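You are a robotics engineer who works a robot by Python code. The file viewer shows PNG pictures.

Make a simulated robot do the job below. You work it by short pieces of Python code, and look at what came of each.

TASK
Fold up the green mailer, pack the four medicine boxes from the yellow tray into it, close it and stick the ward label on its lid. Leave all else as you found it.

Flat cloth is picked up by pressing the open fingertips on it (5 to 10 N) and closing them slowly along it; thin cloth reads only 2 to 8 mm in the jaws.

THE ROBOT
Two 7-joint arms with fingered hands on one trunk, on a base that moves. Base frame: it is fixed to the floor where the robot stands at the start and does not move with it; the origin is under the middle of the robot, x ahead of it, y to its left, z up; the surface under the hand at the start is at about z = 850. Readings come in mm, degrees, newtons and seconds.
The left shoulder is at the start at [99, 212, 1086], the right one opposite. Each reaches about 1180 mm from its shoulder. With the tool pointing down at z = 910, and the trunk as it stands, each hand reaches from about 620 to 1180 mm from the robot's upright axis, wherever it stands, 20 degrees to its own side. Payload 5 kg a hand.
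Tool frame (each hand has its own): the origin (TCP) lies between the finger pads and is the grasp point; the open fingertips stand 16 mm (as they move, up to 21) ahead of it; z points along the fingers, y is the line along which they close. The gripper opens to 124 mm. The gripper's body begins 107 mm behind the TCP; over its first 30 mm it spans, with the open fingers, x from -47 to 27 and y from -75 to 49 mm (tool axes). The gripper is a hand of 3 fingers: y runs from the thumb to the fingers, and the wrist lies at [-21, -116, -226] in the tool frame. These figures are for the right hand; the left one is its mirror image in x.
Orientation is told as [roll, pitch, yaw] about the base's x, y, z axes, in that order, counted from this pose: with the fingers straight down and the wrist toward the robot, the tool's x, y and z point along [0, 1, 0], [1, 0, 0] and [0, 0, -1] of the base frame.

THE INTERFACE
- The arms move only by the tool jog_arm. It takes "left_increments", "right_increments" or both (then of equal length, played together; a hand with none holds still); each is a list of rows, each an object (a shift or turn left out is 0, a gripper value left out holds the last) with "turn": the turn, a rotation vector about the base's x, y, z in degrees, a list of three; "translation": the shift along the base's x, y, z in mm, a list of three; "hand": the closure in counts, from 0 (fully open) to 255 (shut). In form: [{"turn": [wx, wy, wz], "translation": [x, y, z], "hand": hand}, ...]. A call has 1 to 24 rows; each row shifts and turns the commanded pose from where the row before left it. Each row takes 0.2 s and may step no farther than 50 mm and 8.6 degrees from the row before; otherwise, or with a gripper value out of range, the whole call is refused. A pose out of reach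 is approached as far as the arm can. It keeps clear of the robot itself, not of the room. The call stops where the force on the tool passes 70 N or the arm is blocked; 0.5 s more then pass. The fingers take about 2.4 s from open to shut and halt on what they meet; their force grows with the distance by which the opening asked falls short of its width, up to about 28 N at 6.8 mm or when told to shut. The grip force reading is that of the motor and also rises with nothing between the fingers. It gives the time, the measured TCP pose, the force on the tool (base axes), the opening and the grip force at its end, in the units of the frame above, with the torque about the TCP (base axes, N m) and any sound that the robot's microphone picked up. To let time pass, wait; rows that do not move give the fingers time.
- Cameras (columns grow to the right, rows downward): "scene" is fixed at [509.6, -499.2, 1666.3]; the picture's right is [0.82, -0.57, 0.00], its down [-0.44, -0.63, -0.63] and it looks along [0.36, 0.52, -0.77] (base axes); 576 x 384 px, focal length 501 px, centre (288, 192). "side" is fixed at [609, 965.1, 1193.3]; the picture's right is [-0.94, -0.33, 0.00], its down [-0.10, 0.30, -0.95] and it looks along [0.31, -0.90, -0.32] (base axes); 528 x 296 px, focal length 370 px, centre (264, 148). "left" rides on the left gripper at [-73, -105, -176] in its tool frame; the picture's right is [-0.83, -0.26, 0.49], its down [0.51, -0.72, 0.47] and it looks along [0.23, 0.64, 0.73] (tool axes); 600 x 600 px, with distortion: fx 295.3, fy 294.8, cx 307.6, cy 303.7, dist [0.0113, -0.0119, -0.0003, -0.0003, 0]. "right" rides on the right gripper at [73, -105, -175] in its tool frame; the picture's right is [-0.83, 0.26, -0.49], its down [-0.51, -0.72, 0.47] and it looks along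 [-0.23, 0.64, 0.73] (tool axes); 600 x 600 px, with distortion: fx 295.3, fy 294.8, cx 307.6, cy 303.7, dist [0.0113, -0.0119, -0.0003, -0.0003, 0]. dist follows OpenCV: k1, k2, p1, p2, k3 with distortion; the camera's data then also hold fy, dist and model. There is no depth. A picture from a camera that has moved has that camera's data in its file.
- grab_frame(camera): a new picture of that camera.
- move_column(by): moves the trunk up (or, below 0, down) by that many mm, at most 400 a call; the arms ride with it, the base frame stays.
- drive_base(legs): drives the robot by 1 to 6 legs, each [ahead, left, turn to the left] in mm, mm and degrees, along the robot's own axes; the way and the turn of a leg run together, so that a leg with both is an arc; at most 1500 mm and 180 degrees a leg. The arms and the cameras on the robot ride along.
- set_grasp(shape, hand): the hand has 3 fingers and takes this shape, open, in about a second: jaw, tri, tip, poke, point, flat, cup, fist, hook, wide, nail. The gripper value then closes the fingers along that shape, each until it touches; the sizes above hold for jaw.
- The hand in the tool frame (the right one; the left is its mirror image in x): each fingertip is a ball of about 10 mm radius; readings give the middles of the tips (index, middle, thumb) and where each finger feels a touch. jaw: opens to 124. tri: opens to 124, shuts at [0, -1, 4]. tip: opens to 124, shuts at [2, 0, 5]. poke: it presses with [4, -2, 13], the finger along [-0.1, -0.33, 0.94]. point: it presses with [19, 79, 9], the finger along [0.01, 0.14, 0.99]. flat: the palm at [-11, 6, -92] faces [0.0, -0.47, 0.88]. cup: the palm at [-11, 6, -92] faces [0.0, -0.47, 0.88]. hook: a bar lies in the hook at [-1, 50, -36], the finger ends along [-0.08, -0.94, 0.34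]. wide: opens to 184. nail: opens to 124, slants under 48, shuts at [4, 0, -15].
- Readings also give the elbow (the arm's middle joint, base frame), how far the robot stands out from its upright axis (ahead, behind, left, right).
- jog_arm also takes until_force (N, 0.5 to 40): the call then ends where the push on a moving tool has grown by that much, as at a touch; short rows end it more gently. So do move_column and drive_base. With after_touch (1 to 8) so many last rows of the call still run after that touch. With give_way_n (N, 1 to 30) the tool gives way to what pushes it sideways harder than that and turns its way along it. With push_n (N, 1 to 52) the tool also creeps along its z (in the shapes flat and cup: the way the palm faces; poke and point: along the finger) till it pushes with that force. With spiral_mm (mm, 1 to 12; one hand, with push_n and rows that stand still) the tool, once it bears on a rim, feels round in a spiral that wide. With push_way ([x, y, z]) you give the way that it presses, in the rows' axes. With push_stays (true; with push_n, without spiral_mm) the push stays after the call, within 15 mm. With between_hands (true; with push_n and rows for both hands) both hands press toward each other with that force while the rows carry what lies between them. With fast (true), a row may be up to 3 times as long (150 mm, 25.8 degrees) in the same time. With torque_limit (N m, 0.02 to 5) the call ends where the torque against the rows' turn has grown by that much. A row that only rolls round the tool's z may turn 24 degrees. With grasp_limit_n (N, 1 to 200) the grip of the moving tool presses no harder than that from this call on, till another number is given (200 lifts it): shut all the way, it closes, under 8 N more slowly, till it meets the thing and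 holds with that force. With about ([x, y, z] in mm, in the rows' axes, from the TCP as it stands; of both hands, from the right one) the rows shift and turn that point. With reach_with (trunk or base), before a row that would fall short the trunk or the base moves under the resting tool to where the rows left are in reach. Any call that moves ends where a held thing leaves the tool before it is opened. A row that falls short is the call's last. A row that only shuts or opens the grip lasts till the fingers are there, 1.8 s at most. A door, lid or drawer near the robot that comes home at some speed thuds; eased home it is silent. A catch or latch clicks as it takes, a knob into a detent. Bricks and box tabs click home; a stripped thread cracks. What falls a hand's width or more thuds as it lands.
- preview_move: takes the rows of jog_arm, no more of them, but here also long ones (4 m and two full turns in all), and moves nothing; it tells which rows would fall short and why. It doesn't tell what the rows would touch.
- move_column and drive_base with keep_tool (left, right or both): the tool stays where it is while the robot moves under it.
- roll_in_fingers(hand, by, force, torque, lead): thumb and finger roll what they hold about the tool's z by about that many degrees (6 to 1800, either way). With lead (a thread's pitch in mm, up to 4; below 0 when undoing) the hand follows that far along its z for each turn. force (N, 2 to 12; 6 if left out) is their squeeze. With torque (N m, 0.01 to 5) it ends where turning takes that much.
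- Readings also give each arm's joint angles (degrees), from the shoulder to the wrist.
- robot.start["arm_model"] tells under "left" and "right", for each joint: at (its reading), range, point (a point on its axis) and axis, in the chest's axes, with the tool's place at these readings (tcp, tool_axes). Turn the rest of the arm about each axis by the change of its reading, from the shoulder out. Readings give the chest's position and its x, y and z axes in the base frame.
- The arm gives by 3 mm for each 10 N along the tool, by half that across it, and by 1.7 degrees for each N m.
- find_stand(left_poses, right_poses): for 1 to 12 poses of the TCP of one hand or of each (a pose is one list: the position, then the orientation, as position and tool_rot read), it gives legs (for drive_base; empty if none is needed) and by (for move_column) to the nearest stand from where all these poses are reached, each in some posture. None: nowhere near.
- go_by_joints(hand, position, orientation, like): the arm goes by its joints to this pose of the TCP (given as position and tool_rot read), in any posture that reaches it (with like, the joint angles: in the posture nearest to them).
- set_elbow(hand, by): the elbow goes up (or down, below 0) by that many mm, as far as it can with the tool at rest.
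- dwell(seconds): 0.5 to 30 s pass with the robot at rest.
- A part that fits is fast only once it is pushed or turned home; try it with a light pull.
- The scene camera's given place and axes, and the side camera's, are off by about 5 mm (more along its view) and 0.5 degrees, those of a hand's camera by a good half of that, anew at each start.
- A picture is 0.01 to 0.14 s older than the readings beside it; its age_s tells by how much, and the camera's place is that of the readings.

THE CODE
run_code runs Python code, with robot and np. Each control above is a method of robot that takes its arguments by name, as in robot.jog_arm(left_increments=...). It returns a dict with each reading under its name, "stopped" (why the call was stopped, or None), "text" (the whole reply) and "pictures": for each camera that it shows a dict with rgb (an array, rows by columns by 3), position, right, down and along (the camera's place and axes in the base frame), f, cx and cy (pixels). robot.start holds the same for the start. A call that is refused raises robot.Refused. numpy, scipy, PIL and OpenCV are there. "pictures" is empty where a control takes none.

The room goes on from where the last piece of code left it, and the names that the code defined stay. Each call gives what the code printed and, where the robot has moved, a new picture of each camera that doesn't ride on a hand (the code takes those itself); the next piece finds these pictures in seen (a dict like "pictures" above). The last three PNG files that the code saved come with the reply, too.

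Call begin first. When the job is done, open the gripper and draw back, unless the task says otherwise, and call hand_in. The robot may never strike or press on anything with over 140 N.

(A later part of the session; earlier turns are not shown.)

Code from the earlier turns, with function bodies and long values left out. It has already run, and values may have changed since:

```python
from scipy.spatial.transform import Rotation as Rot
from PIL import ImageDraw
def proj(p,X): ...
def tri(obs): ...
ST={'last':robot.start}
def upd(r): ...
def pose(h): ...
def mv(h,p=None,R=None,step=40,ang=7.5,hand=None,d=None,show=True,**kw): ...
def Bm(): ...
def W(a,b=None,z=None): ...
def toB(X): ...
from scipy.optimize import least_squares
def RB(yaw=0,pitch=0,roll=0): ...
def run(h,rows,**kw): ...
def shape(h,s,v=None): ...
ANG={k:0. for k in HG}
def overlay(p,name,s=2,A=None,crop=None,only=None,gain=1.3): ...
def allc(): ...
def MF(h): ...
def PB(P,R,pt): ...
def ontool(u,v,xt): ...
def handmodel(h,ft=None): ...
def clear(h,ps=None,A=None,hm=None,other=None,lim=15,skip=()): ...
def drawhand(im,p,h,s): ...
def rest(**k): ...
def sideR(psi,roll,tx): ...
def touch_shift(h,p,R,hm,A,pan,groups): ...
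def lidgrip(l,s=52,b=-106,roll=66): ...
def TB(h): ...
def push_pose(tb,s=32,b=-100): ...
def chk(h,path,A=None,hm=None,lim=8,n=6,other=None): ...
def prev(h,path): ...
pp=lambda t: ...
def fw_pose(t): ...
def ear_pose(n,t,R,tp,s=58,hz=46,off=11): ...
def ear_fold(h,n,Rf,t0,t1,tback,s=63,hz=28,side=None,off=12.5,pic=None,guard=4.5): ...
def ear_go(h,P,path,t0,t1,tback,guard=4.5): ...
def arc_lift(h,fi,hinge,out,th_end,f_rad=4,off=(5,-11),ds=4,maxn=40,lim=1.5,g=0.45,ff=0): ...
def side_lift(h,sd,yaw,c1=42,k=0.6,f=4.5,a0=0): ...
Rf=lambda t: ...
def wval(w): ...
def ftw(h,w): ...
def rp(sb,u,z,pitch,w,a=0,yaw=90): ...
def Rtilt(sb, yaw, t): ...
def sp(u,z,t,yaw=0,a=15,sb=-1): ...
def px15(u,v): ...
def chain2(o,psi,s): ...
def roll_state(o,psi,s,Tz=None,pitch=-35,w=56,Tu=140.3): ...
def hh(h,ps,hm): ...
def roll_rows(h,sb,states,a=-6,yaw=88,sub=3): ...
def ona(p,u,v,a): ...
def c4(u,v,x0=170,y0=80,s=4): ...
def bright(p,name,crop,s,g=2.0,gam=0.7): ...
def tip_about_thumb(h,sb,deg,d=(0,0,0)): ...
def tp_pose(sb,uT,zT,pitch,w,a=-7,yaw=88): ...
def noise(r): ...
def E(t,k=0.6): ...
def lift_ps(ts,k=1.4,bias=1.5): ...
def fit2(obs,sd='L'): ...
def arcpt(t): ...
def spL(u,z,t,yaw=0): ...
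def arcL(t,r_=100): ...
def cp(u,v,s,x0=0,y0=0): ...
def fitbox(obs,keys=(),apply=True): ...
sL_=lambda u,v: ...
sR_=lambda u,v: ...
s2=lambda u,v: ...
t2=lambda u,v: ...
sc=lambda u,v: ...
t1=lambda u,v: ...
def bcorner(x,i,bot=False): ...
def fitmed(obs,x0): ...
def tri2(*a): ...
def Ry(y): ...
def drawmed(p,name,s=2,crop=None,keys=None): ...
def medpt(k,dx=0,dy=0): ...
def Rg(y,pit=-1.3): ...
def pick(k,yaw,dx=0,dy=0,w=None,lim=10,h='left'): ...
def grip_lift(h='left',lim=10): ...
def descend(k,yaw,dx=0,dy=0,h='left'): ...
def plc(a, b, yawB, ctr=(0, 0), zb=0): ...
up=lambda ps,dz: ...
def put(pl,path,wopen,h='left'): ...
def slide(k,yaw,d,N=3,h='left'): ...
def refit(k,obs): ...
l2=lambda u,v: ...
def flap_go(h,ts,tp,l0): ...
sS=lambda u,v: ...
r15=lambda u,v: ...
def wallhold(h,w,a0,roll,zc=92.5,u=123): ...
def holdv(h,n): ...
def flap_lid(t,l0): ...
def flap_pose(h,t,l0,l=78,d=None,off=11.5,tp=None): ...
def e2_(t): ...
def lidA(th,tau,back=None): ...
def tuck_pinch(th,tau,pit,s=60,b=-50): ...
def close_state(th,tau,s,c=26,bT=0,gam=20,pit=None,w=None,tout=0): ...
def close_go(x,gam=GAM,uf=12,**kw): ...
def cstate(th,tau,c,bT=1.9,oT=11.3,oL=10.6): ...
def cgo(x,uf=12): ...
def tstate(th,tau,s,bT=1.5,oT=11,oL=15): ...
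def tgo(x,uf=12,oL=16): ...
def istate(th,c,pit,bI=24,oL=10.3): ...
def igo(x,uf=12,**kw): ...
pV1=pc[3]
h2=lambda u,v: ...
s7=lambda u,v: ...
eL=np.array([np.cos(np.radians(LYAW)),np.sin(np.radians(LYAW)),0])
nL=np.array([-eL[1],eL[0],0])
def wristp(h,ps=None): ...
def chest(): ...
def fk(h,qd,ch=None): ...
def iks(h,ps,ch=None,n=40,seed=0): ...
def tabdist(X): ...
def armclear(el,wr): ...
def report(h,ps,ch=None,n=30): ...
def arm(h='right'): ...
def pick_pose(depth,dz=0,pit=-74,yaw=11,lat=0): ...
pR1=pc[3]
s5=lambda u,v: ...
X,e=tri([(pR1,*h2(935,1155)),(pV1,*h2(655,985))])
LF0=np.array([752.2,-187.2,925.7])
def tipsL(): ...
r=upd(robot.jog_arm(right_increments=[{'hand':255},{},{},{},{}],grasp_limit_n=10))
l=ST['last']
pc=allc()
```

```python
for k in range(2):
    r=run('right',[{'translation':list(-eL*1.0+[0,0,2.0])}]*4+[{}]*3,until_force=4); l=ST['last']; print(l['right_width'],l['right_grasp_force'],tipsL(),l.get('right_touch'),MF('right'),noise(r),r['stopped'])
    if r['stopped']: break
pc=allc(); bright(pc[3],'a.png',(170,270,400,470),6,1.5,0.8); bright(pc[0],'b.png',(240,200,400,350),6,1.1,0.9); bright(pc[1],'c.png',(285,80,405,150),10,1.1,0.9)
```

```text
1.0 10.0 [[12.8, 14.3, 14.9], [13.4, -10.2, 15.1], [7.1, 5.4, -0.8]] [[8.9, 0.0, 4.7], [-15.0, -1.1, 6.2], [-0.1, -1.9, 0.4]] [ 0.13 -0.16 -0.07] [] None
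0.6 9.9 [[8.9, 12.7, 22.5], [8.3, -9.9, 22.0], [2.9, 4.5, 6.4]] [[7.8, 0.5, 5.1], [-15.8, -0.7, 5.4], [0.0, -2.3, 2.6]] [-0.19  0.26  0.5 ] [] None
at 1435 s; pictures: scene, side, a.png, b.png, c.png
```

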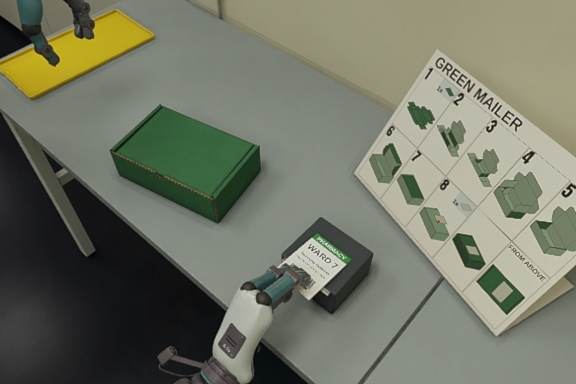

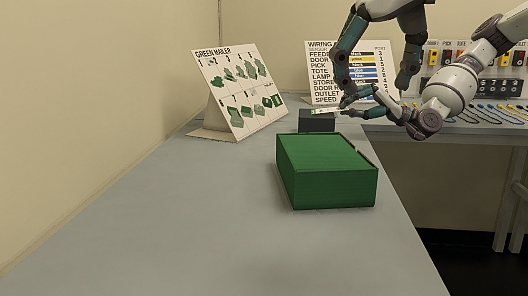

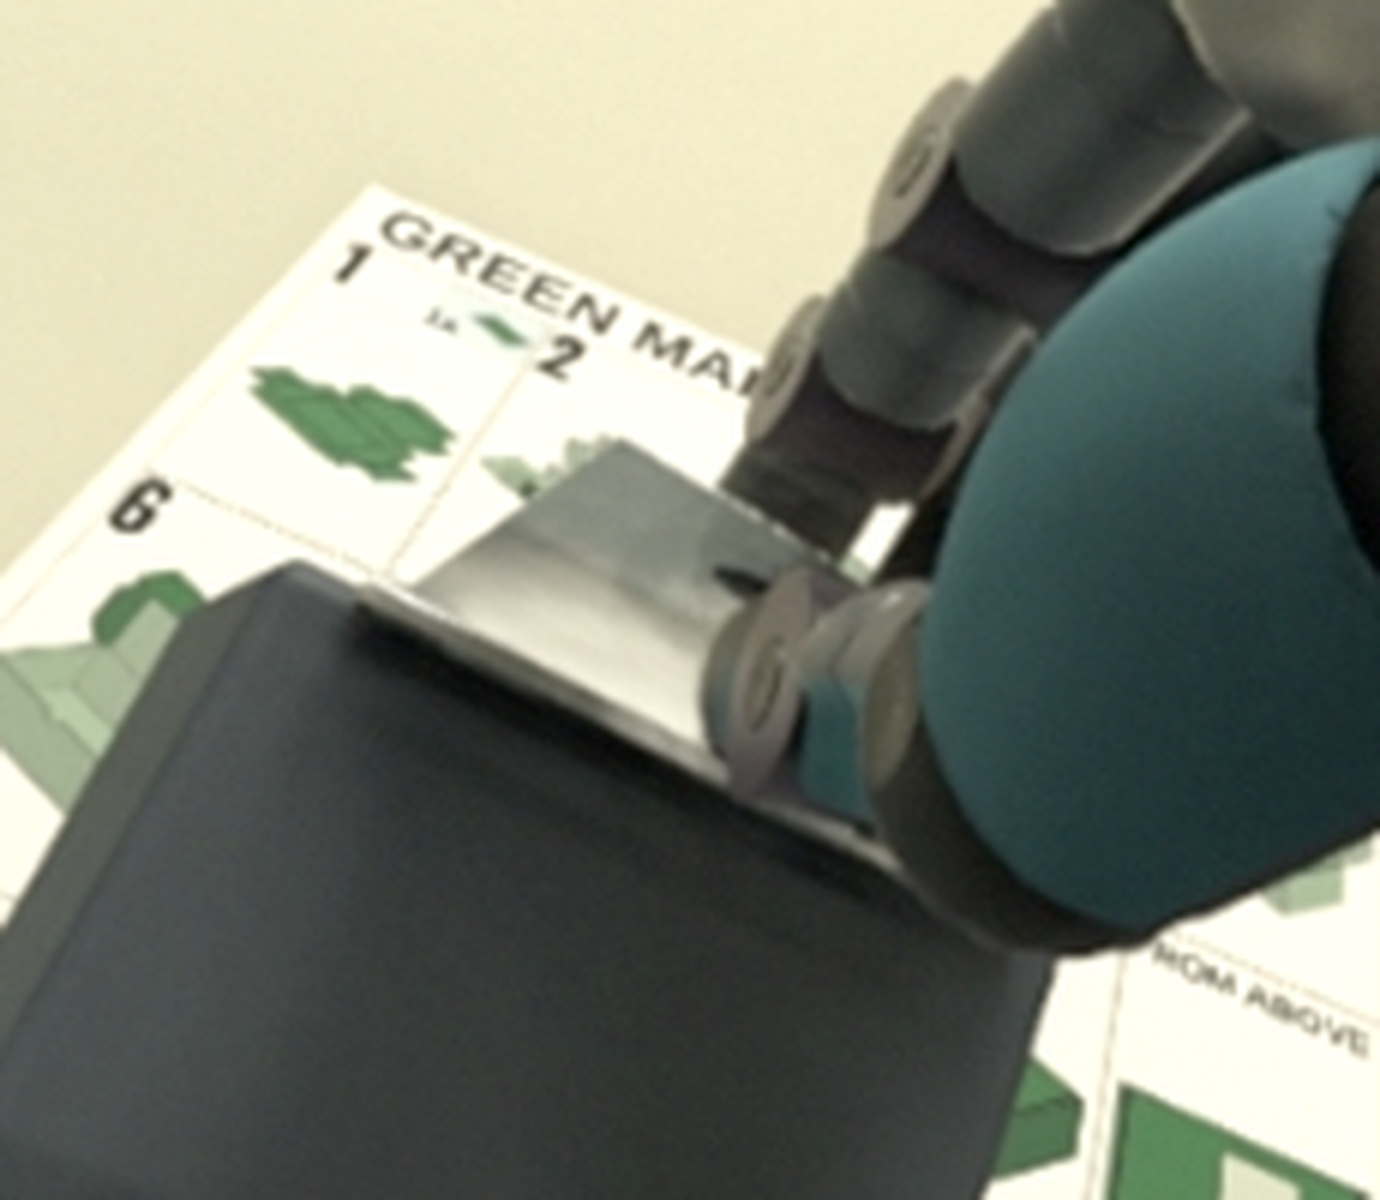

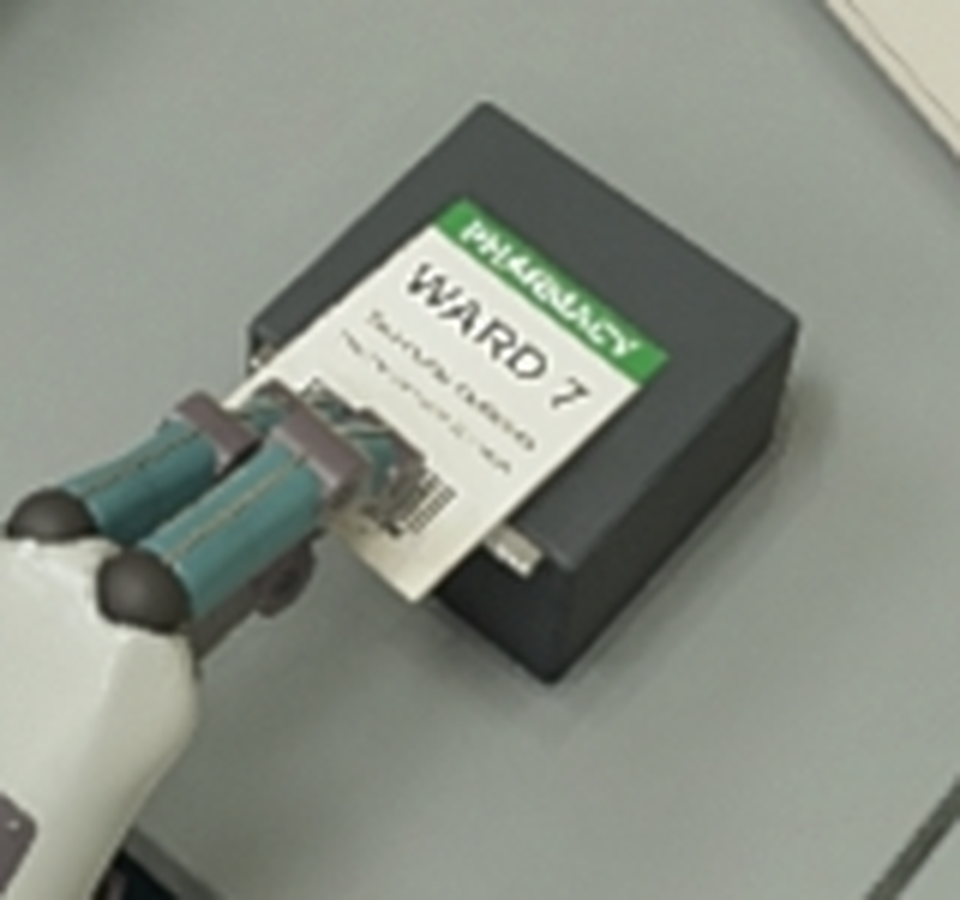

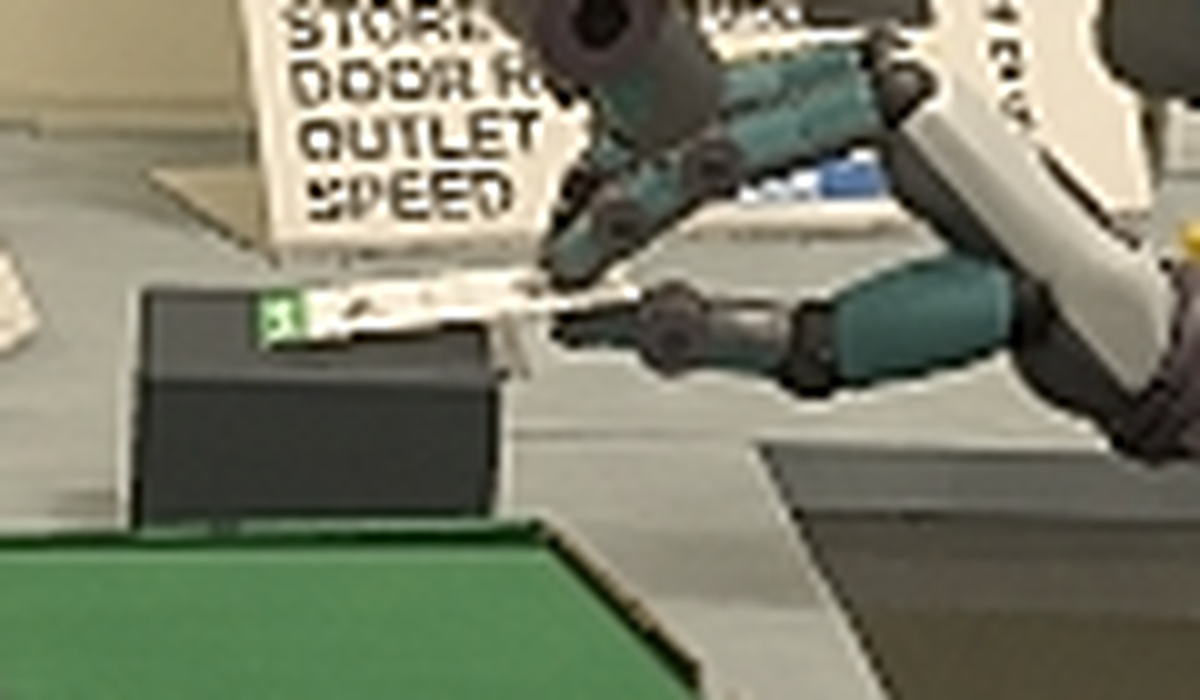

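```python
for k in range(2):
    r=run('right',[{'translation':list(-eL*0.5+[0,0,4.0+2*k])}]*8+[{}]*3,until_force=4); l=ST['last']; print(l['right_width'],l['right_grasp_force'],tipsL(),l.get('right_touch'),MF('right'),noise(r),r['stopped'])
    if r['stopped']: break
pc=allc(); bright(pc[3],'a.png',(170,270,400,470),6,1.5,0.8); bright(pc[0],'b.png',(220,190,380,340),6,1.1,0.9); bright(pc[1],'c.png',(285,60,405,130),10,1.1,0.9)
```

```text
0.3 9.7 [[6.1, 12.3, 56.6], [5.4, -10.3, 56.1], [0.0, 4.0, 40.5]] [[8.8, 0.1, 3.5], [-15.1, -2.5, 4.0], [-0.6, -0.7, 2.4]] [-0.4   0.07 -0.05] [] None
0.3 10.1 [[0.9, 14.5, 103.9], [0.3, -8.1, 103.4], [-5.1, 6.2, 87.8]] [[8.6, 0.3, 4.0], [-15.0, -2.5, 2.9], [0.5, -1.4, 3.1]] [0.38 0.02 0.12] [] None
at 1441 s; pictures: scene, side, a.png, b.png, c.png
```

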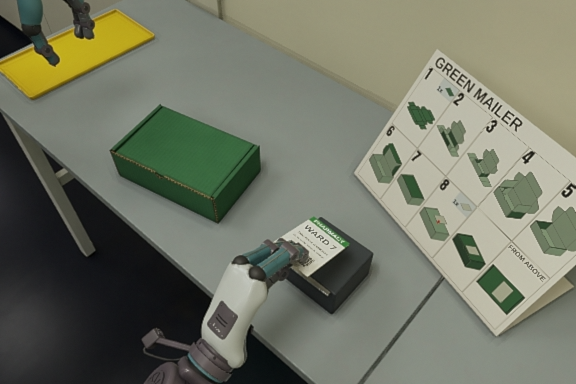

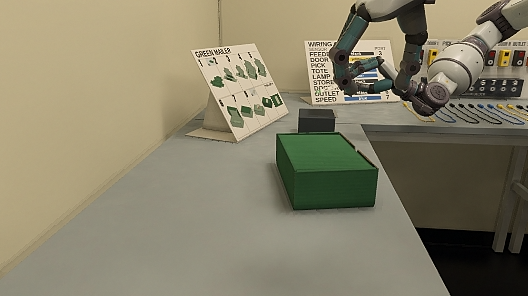

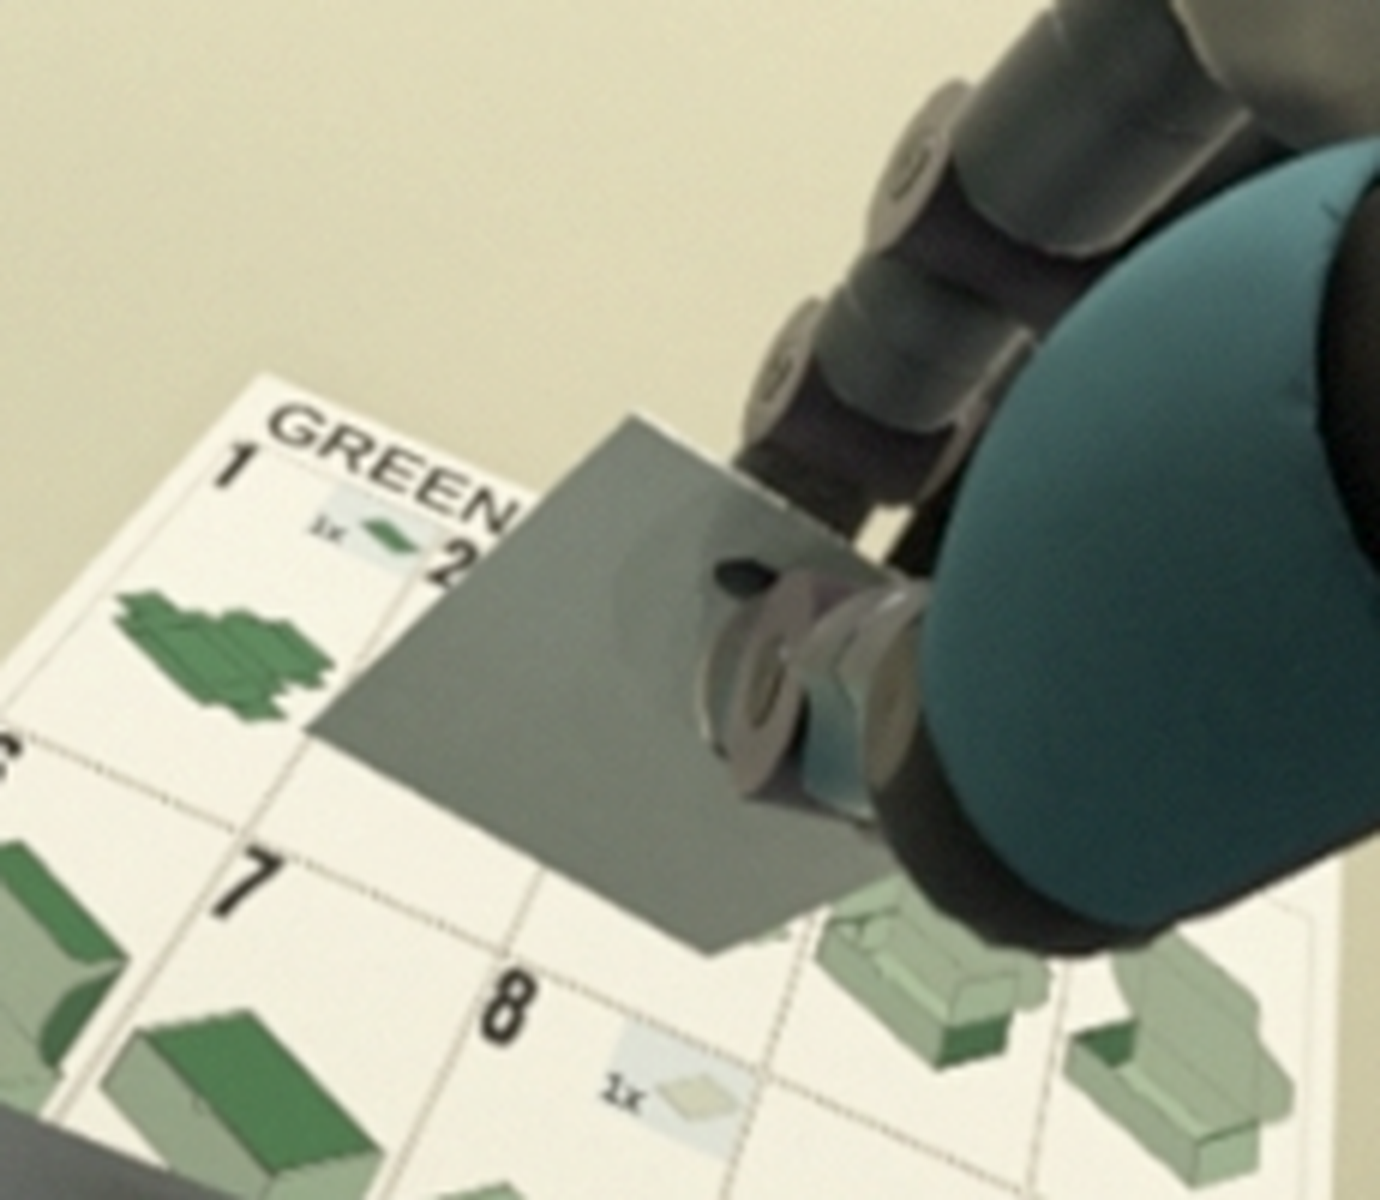

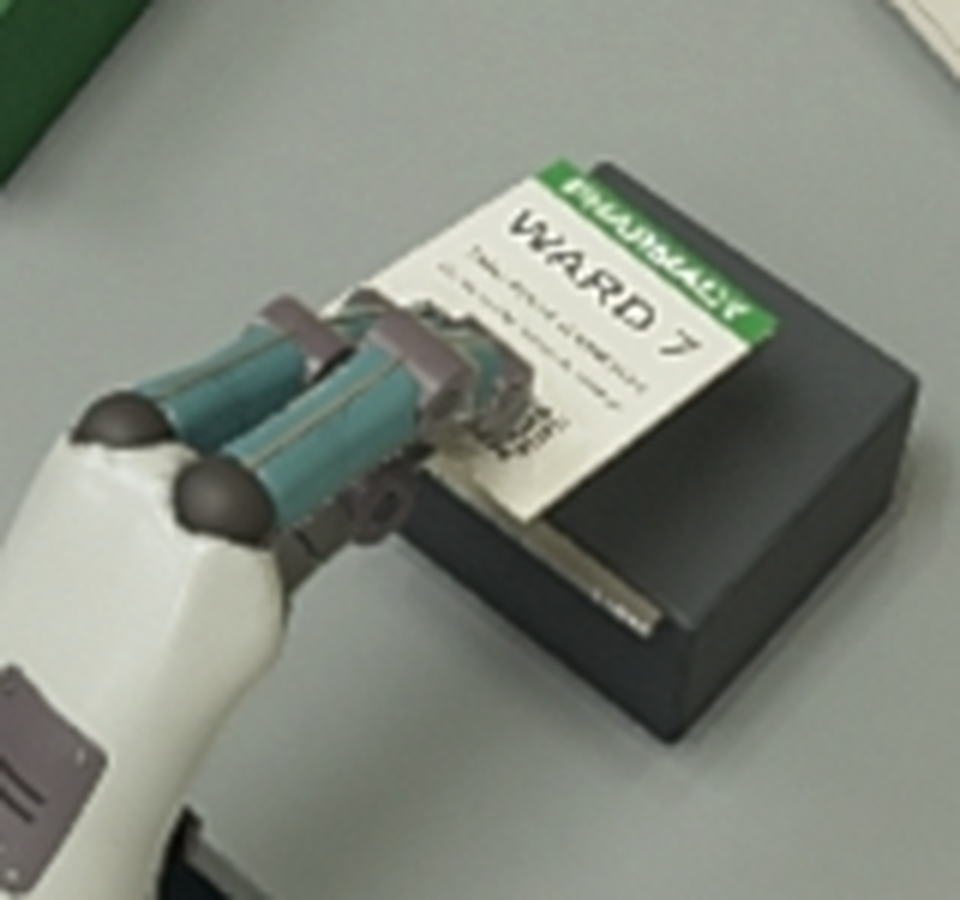

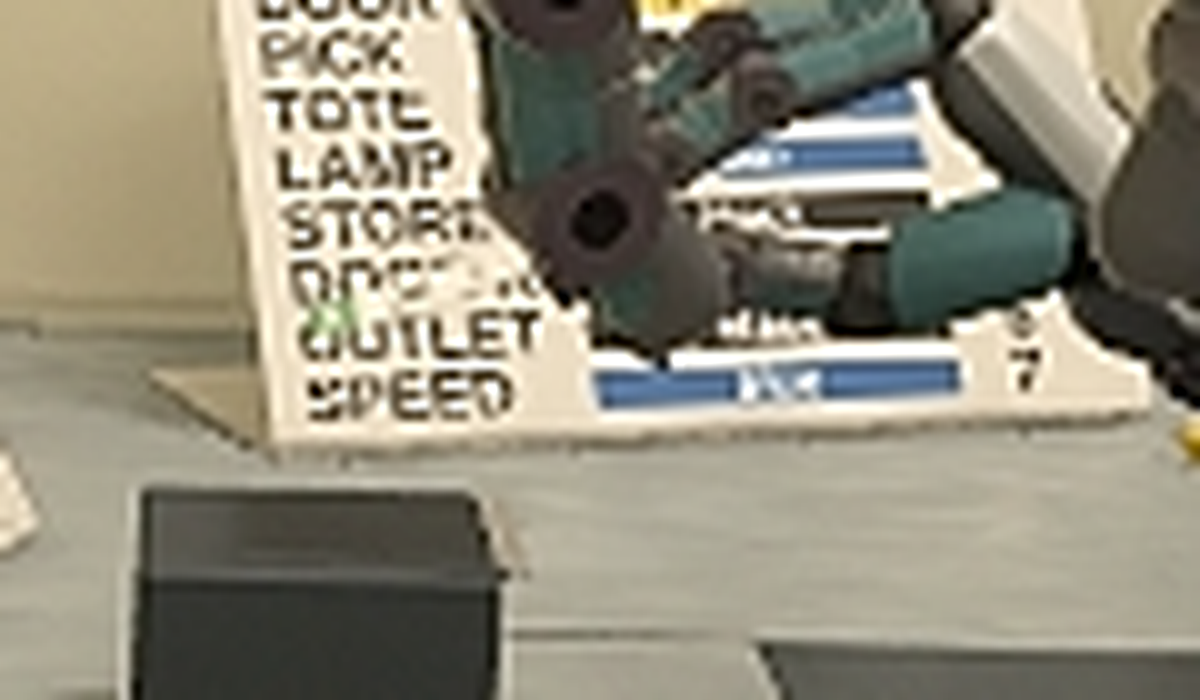

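```python
LL,LW=114.5,77.0
LCn={'FL':(0,LW/2,0),'FR':(0,-LW/2,0),'BL':(LL,LW/2,0),'BR':(LL,-LW/2,0)}
c6=lambda u,v,x0,y0,s=6:(x0+(u+.5)/s-.5,y0+(v+.5)/s-.5)
def fitlabel(obs,o0,rpy0,extra=None):
    def f(x):
        R_=Rot.from_euler('ZYX',x[3:],degrees=True).as_matrix(); e=[]
        for p,k,uv in obs: e+=list(proj(p,x[:3]+R_@np.array(LCn[k]))[0]-uv)
        if extra: e+=extra(x[:3],R_)
        return e
    s=least_squares(f,np.r_[o0,rpy0]); print('label o',s.x[:3].round(1),'yaw,pitch,roll',s.x[3:].round(1),'res',s.fun.round(1))
    return s.x[:3],Rot.from_euler('ZYX',s.x[3:],degrees=True).as_matrix()
Pt,Rt=pose('right')
obs=[(pc[3],'FL',c6(632,412,170,270)),(pc[3],'BL',c6(304,732,170,270)),(pc[3],'BR',c6(708,956,170,270)),(pc[0],'BL',c6(560,158,220,190)),(pc[0],'BR',c6(780,322,220,190)),(pc[0],'FR',c6(528,522,220,190))]
pin=Pt+Rt@np.array([0,-0.8,3.3])
o,Rl=fitlabel(obs,Pt,[14,15,0],extra=lambda o,R_:[((pin-o)@R_[:,2])*1.0])
LinT=(Rt.T@(o-Pt),Rt.T@Rl); print(LinT[0].round(1),LinT[1].round(3),'pinch in label',((pin-o)@Rl).round(1), ST['last']['right_tool_rot'])
A0=dict(ANG); overlay(pc[0],'a.png',6,A0,crop=(100,95,275,230),only=['lid','front','oR','oL','back'],gain=1.3)
overlay(pc[1],'b.png',8,A0,crop=(265,120,390,220),only=['lid','front','oR','oL','back'],gain=1.3)
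```

```text
label o [ 737.8 -188.6 1026.3] yaw,pitch,roll [13.4 19.4  3.2] res [ 0.2  0.2 -0.5 -0.4  0.2  0.   0.5  0.1 -0.1  0.4 -0.3 -0.5  0. ]
[-4.2 -0.2 -9.4] [[ 0.02  1.   -0.05]
 [-0.07  0.05  1.  ]
 [ 1.   -0.01  0.07]] pinch in label [12.7  4.1  0. ] [0.0, -74.4, 12.4]
at 1441 s; pictures: a.png, b.png
```

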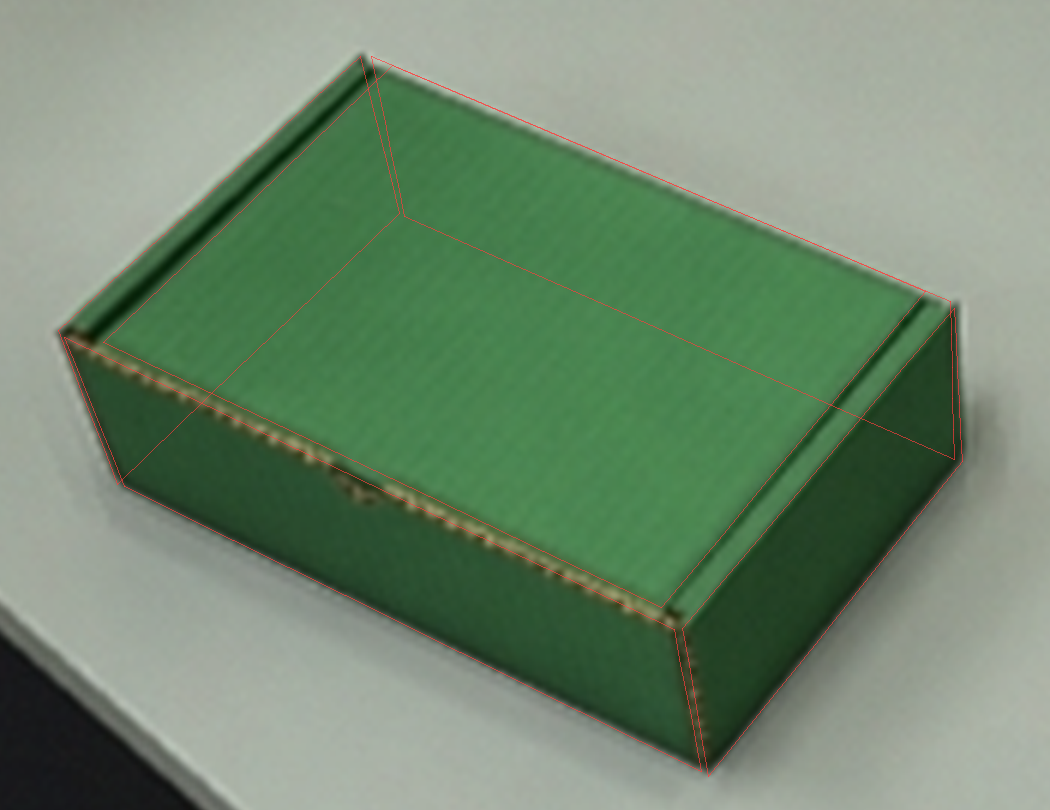

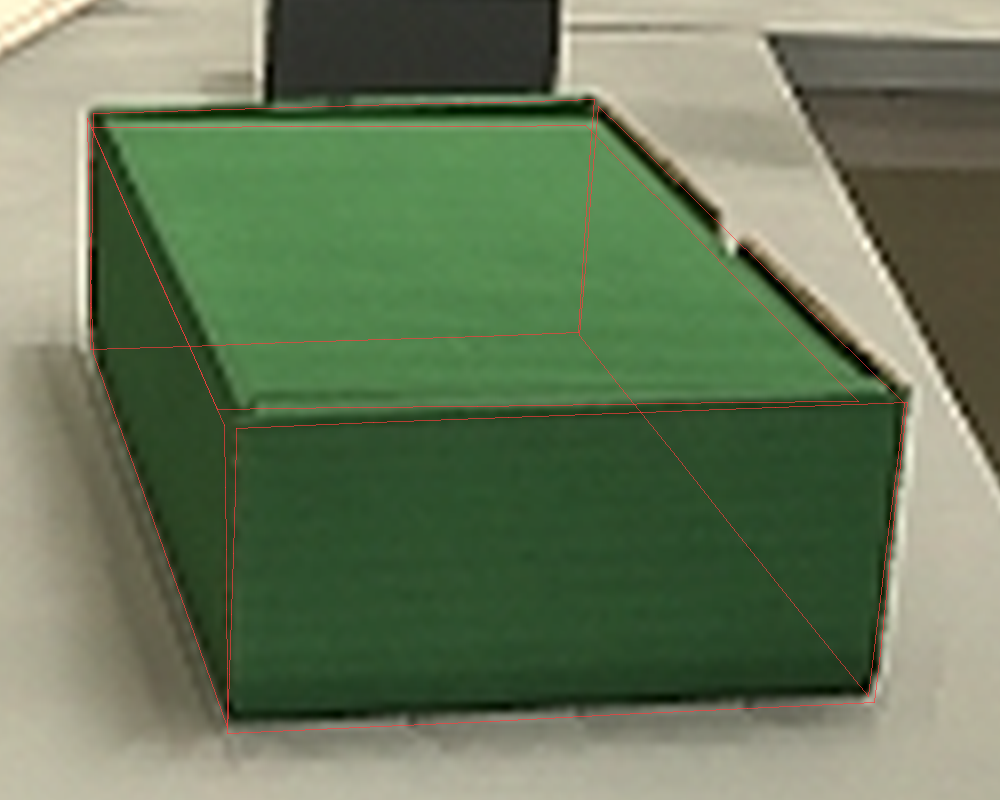

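```python
ANG.update(back=90,lid=91.7,tuck=90)
lidz=lambda a: 78.3+(a+28)*0.0297
def place_pose(dz=0,tilt=19,aF=57.5,bF=-20,yaw=0,roll=0):
    Rl=Bm()@Rot.from_euler('ZYX',[yaw,tilt,roll],degrees=True).as_matrix()
    far=W([aF,bF,lidz(aF)+dz]); o=far-Rl@np.array([LL,0,0]); R_=Rl@LinT[1].T
    return (o-R_@LinT[0],R_)
hmR=handmodel('right')
hov=place_pose(30)
pathR=[pose('right'),up(pose('right'),25),up(place_pose(30),45),hov,place_pose(0)]
prev('right',pathR); chk('right',pathR,hm=hmR,lim=20)
for ps in pathR: print(toB(ps[0]).round(1),wristp('right',ps).round(),hh('right',ps,hmR))
```

```text
every row is in reach
   [-42. -16. 140.] {('wrist', 'table'): 16.0}
   [-42. -16. 134.] {('wrist', 'table'): 10.0}
   [-42. -16. 128.] {('wrist', 'table'): 4.0}
   [-42. -16. 122.] {('th2', 'front'): 18.0, ('th3', 'front'): 20.0, ('wrist', 'table'): -2.0}
   [-42. -16. 116.] {('th2', 'front'): 12.0, ('th3', 'front'): 14.0, ('th2', 'lid'): 15.0, ('th3', 'lid'): 16.0, ('th2', 'tuck'): 15.0, ('th3', 'tuck'): 16.0, ('wrist', 'table'): -8.0}
[-165.7 -338.3  174. ] [ 507. -256.  973.] (497, np.str_('palm'), np.str_('cam'))
[-165.7 -338.3  199. ] [ 507. -256.  998.] (487, np.str_('palm'), np.str_('cam'))
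[-41.7 -15.9 190.6] [506.  35. 989.] (193, np.str_('idx1'), np.str_('th3'))
[-41.7 -15.9 145.6] [506.  35. 944.] (201, np.str_('idx1'), np.str_('th3'))
[-41.7 -15.9 115.6] [506.  35. 914.] (210, np.str_('idx1'), np.str_('th3'))
at 1441 s; pictures: scene, side
```

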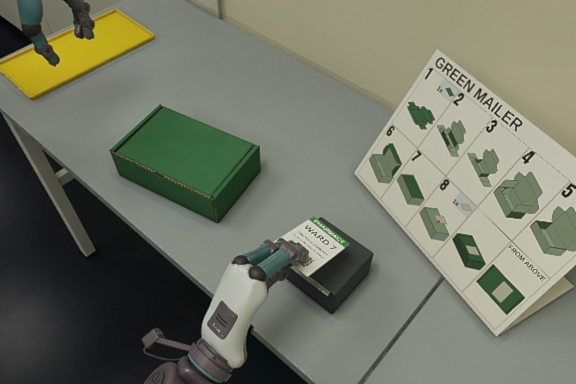

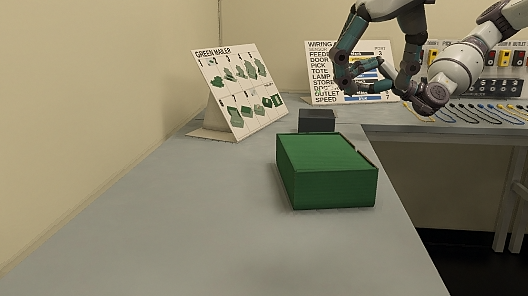

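```python
for ps in pathR[1:4]:
    r=mv('right',*ps,show=False,step=15,ang=3); c=arm(); print(ST['last']['right_width'],ST['last']['right_grasp_force'])
    if r['stopped'] or min(c)<30: break
pc=allc(); bright(pc[3],'a.png',(100,230,450,530),4,1.5,0.8); bright(pc[0],'b.png',(100,85,280,245),6,1.1,0.9); bright(pc[1],'c.png',(265,70,465,220),6,1.1,0.9)
```

```text
tcp [747.2, -183.1, 1048.5] [0.1, -74.4, 12.3] elbow [ 293. -582. 1211.] wrist [ 509. -257.  998.] clr (159, 125) q [41.0, 77.0, -65.0, 119.0, -73.0, -67.0, 133.0] None
0.3 9.8
 tcp [721.1, 162.1, 1041.8] [-12.0, -74.7, 36.5] elbow [ 406. -393. 1040.] wrist [506.  36. 989.] clr (107, 118) q [52.0, 43.0, -71.0, 114.0, -71.0, -58.0, 105.0] None
0.0 9.9
 tcp [719.7, 161.8, 995.2] [-11.8, -74.7, 36.8] elbow [ 398. -387. 1027.] wrist [506.  34. 943.] clr (74, 106) q [51.0, 42.0, -72.0, 110.0, -76.0, -59.0, 111.0] None
0.0 10.0
at 1448 s; pictures: scene, side, a.png, b.png, c.png
```

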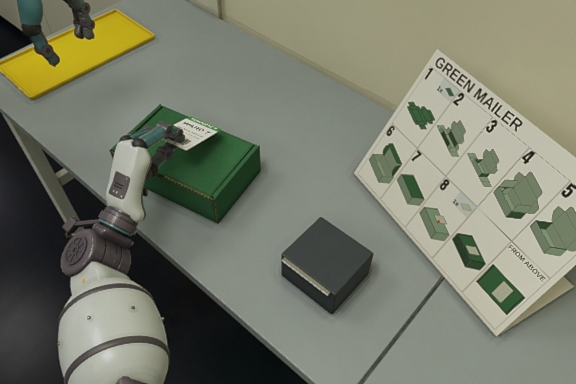

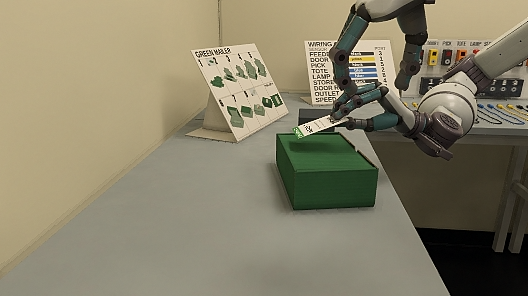

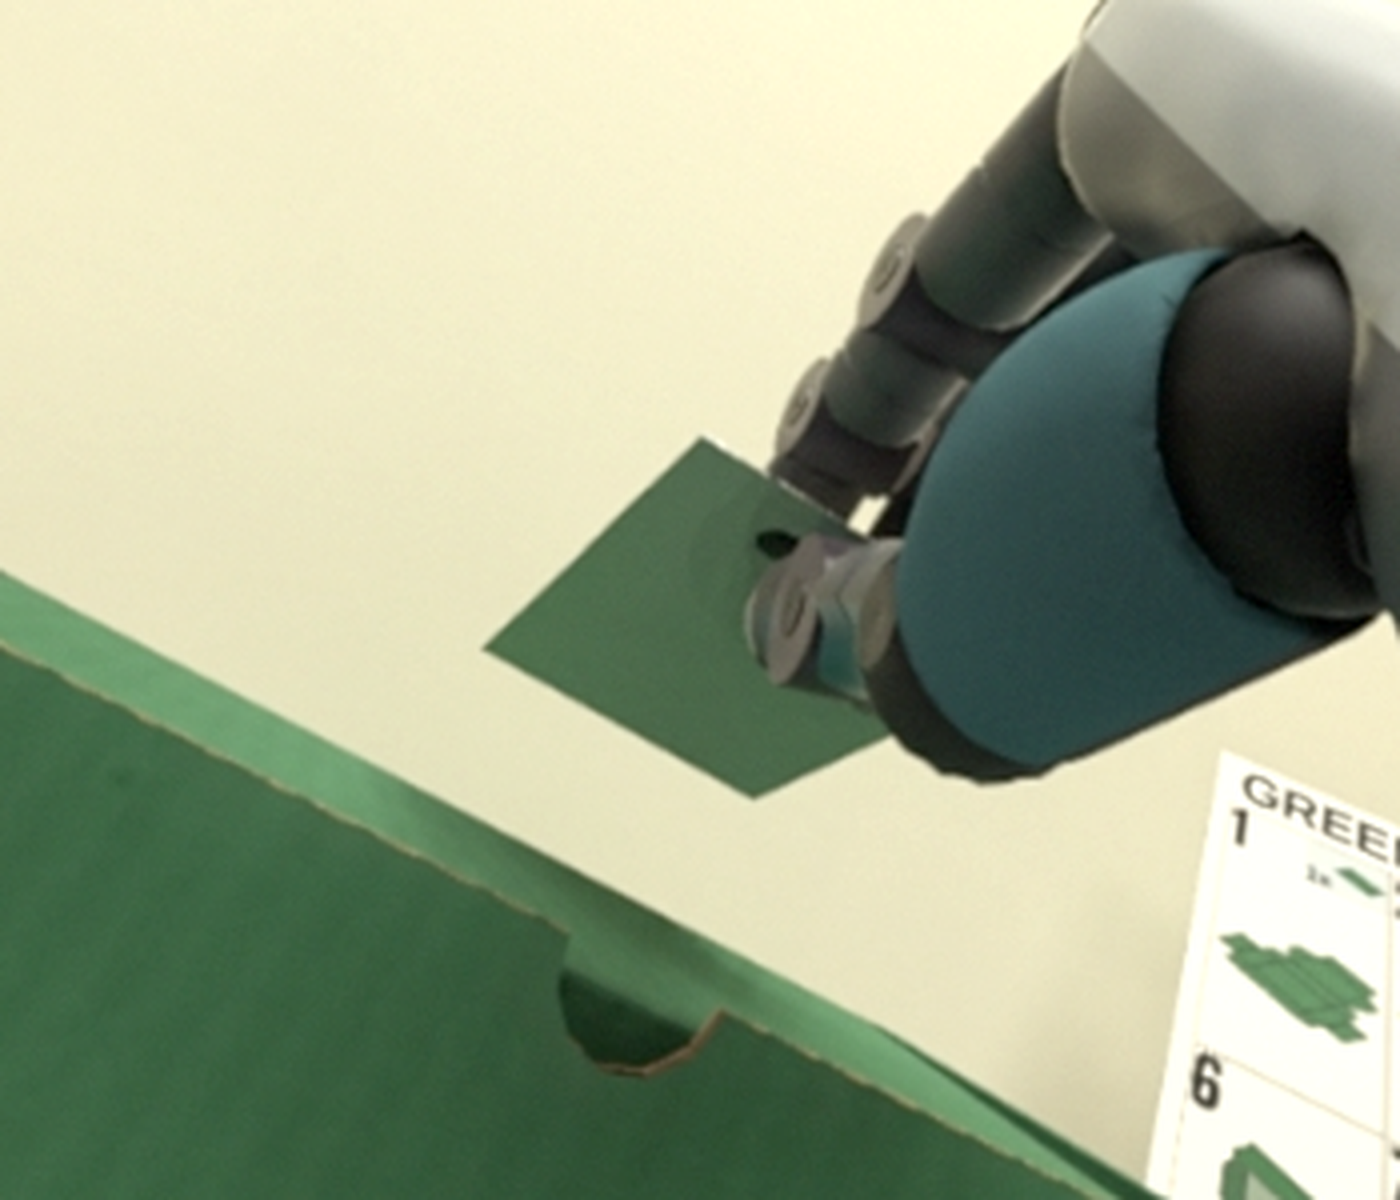

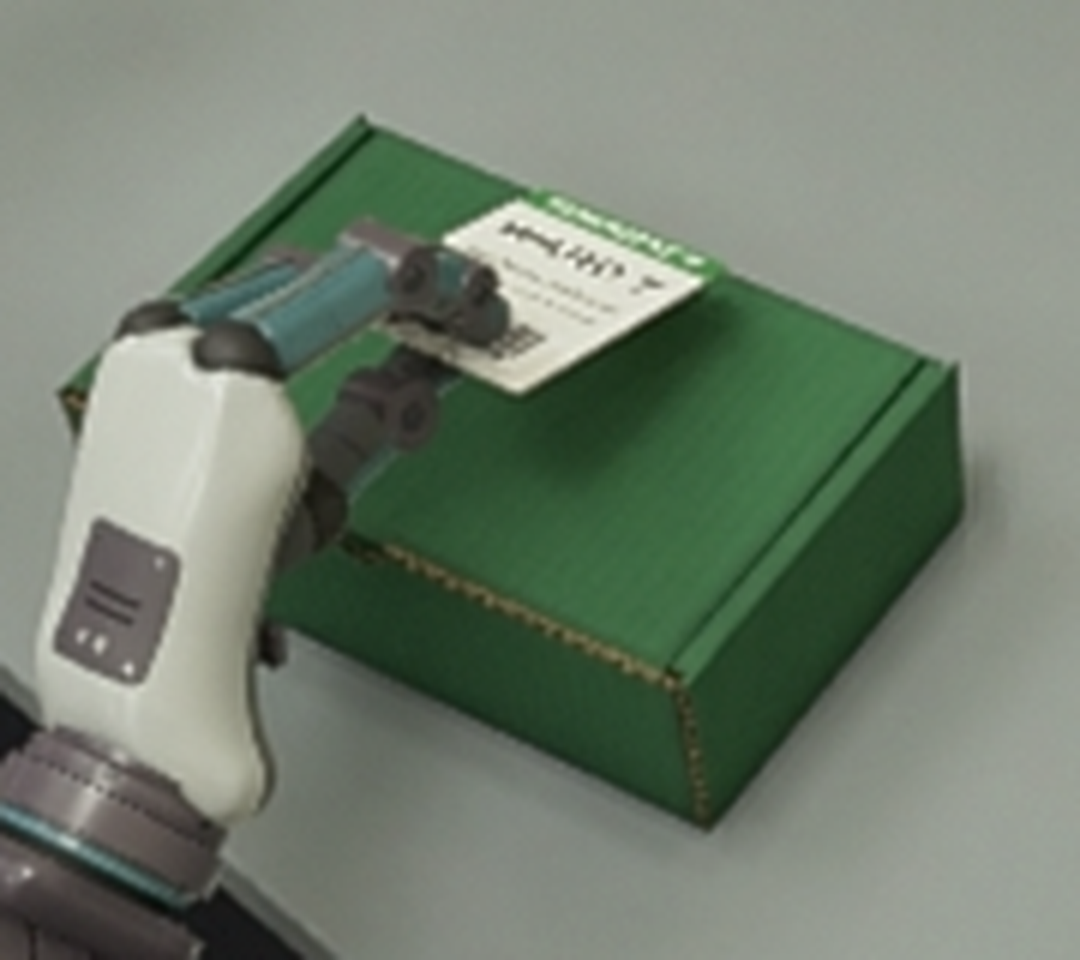

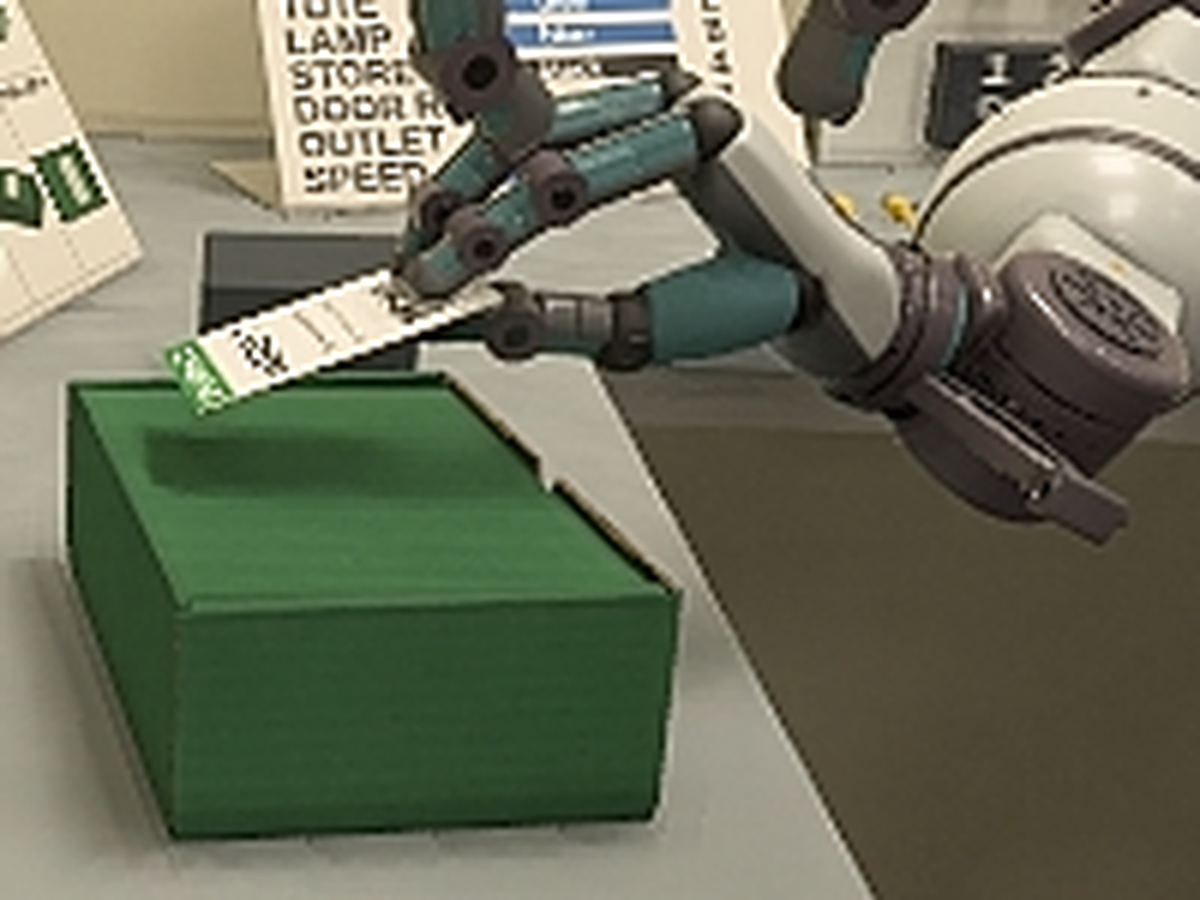

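```python
shape('left','poke'); print(ST['last']['left_fingertips'],ST['last']['left_width'],ST['last']['left_position'])
hmL=handmodel('left'); PK=np.array([-4,-2,13.])
for yw,pit in ((-60,0),(-75,0),(-60,10),(-45,0)):
    R_=RB(yw,pit); ps=PB([50,-20,84],R_,PK)
    pth=[pose('left'),PB([50,60,260],R_,PK),PB([50,-20,160],R_,PK),ps]
    print(yw,pit,[hh('left',p_,hmL) for p_ in pth[1:]]); prev('left',pth); chk('left',pth,hm=hmL,lim=15,n=3)
```

```text
[[-2.3, 10.0, 5.8], [12.9, -4.3, -51.3], [-16.2, -1.0, -43.9]] 0.1 [644.2, 380.2, 1109.7]
-60 0 [(134, np.str_('idx3'), np.str_('idx2')), (58, np.str_('th2'), np.str_('idx2')), (40, np.str_('th2'), np.str_('idx3'))]
every row is in reach
   [ 54. -20.  97.] {('idx3', 'back'): 13.0, ('idx2', 'lid'): 14.0, ('idx3', 'lid'): 1.0}
-75 0 [(131, np.str_('idx3'), np.str_('idx2')), (63, np.str_('th2'), np.str_('idx2')), (49, np.str_('th2'), np.str_('idx3'))]
every row is in reach
   [ 54. -21.  97.] {('idx2', 'lid'): 15.0, ('idx3', 'lid'): 1.0}
-60 10 [(132, np.str_('idx3'), np.str_('idx2')), (64, np.str_('th2'), np.str_('idx2')), (44, np.str_('th2'), np.str_('idx3'))]
every row is in reach
   [ 56. -22.  96.] {('idx2', 'back'): 13.0, ('idx3', 'back'): 12.0, ('idx2', 'lid'): 9.0, ('idx3', 'lid'): -2.0}
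-45 0 [(136, np.str_('idx3'), np.str_('idx2')), (55, np.str_('th2'), np.str_('idx2')), (29, np.str_('th1'), np.str_('idx3'))]
every row is in reach
   [ 54. -19.  97.] {('idx3', 'back'): 12.0, ('idx2', 'lid'): 14.0, ('idx3', 'lid'): 0.0}
at 1449 s; pictures: scene, side
```

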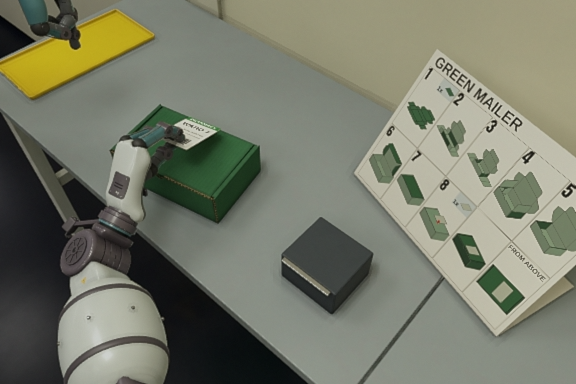

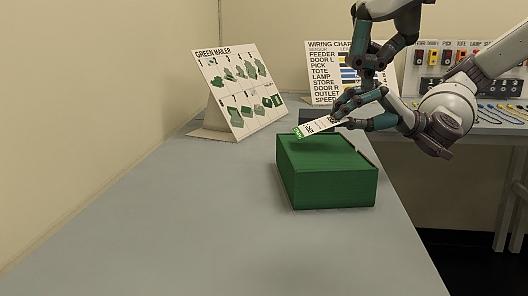

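```python
ftLp=np.array(ST['last']['left_fingertips'][0]); RLp=RB(-70,0)
for P_ in ([48,70,260],[48,-20,185]):
    r=mv('left',*PB(P_,RLp,ftLp),show=False,step=25,ang=6); arm('left')
    if r['stopped']: break
pc=allc()
def drawq(p,name,s,crop,quads,gain=1.25):
    im=overlay(p,None,s,ANG,only=['lid','front'],gain=gain); dr=ImageDraw.Draw(im,'RGBA')
    for Q,col in quads:
        Q=np.array(list(Q)+[Q[0]]); Q=np.concatenate([np.linspace(Q[i],Q[i+1],5) for i in range(len(Q)-1)]); u=(proj(p,Q)+.5)*s
        dr.line([tuple(x) for x in u],fill=col)
    im.crop([int(c*s) for c in crop]).save(name)
def labelq():
    Pt,Rt=pose('right'); return [Pt+Rt@(LinT[0]+LinT[1]@np.array(LCn[k])) for k in ('FL','FR','BR','BL')]
TQ=lambda:[W([a,b,lidz(a)]) for a,b in ((-57,18.5),(-57,-58.5),(57.5,-58.5),(57.5,18.5))]
drawq(pc[2],'a.png',2,(0,0,600,600),[(labelq(),(0,80,255,220)),(TQ(),(255,255,0,200))])
drawq(pc[0],'b.png',6,(100,85,280,245),[(labelq(),(0,80,255,220)),(TQ(),(255,255,0,200))])
print(toB(np.array(labelq())).round(1))
```

```text
tcp [758.4, 285.9, 1116.6] [0.0, 0.1, -44.7] elbow [ 324.  592. 1211.] wrist [ 691.  382. 1343.] clr (323, 820) q [87.0, 34.0, -60.0, 90.0, 80.0, -72.0, -11.0] None
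 tcp [799.0, 206.5, 1038.9] [-0.1, 0.2, -44.7] elbow [ 359.  531. 1181.] wrist [ 732.  303. 1265.] clr (282, 708) q [84.0, 26.0, -64.0, 83.0, 74.0, -66.0, -9.0] None
[[-52.   18.3 148.2]
 [-51.6 -58.7 148.2]
 [ 56.7 -58.1 111.1]
 [ 56.3  18.9 111. ]]
at 1454 s; pictures: scene, side, a.png, b.png
```

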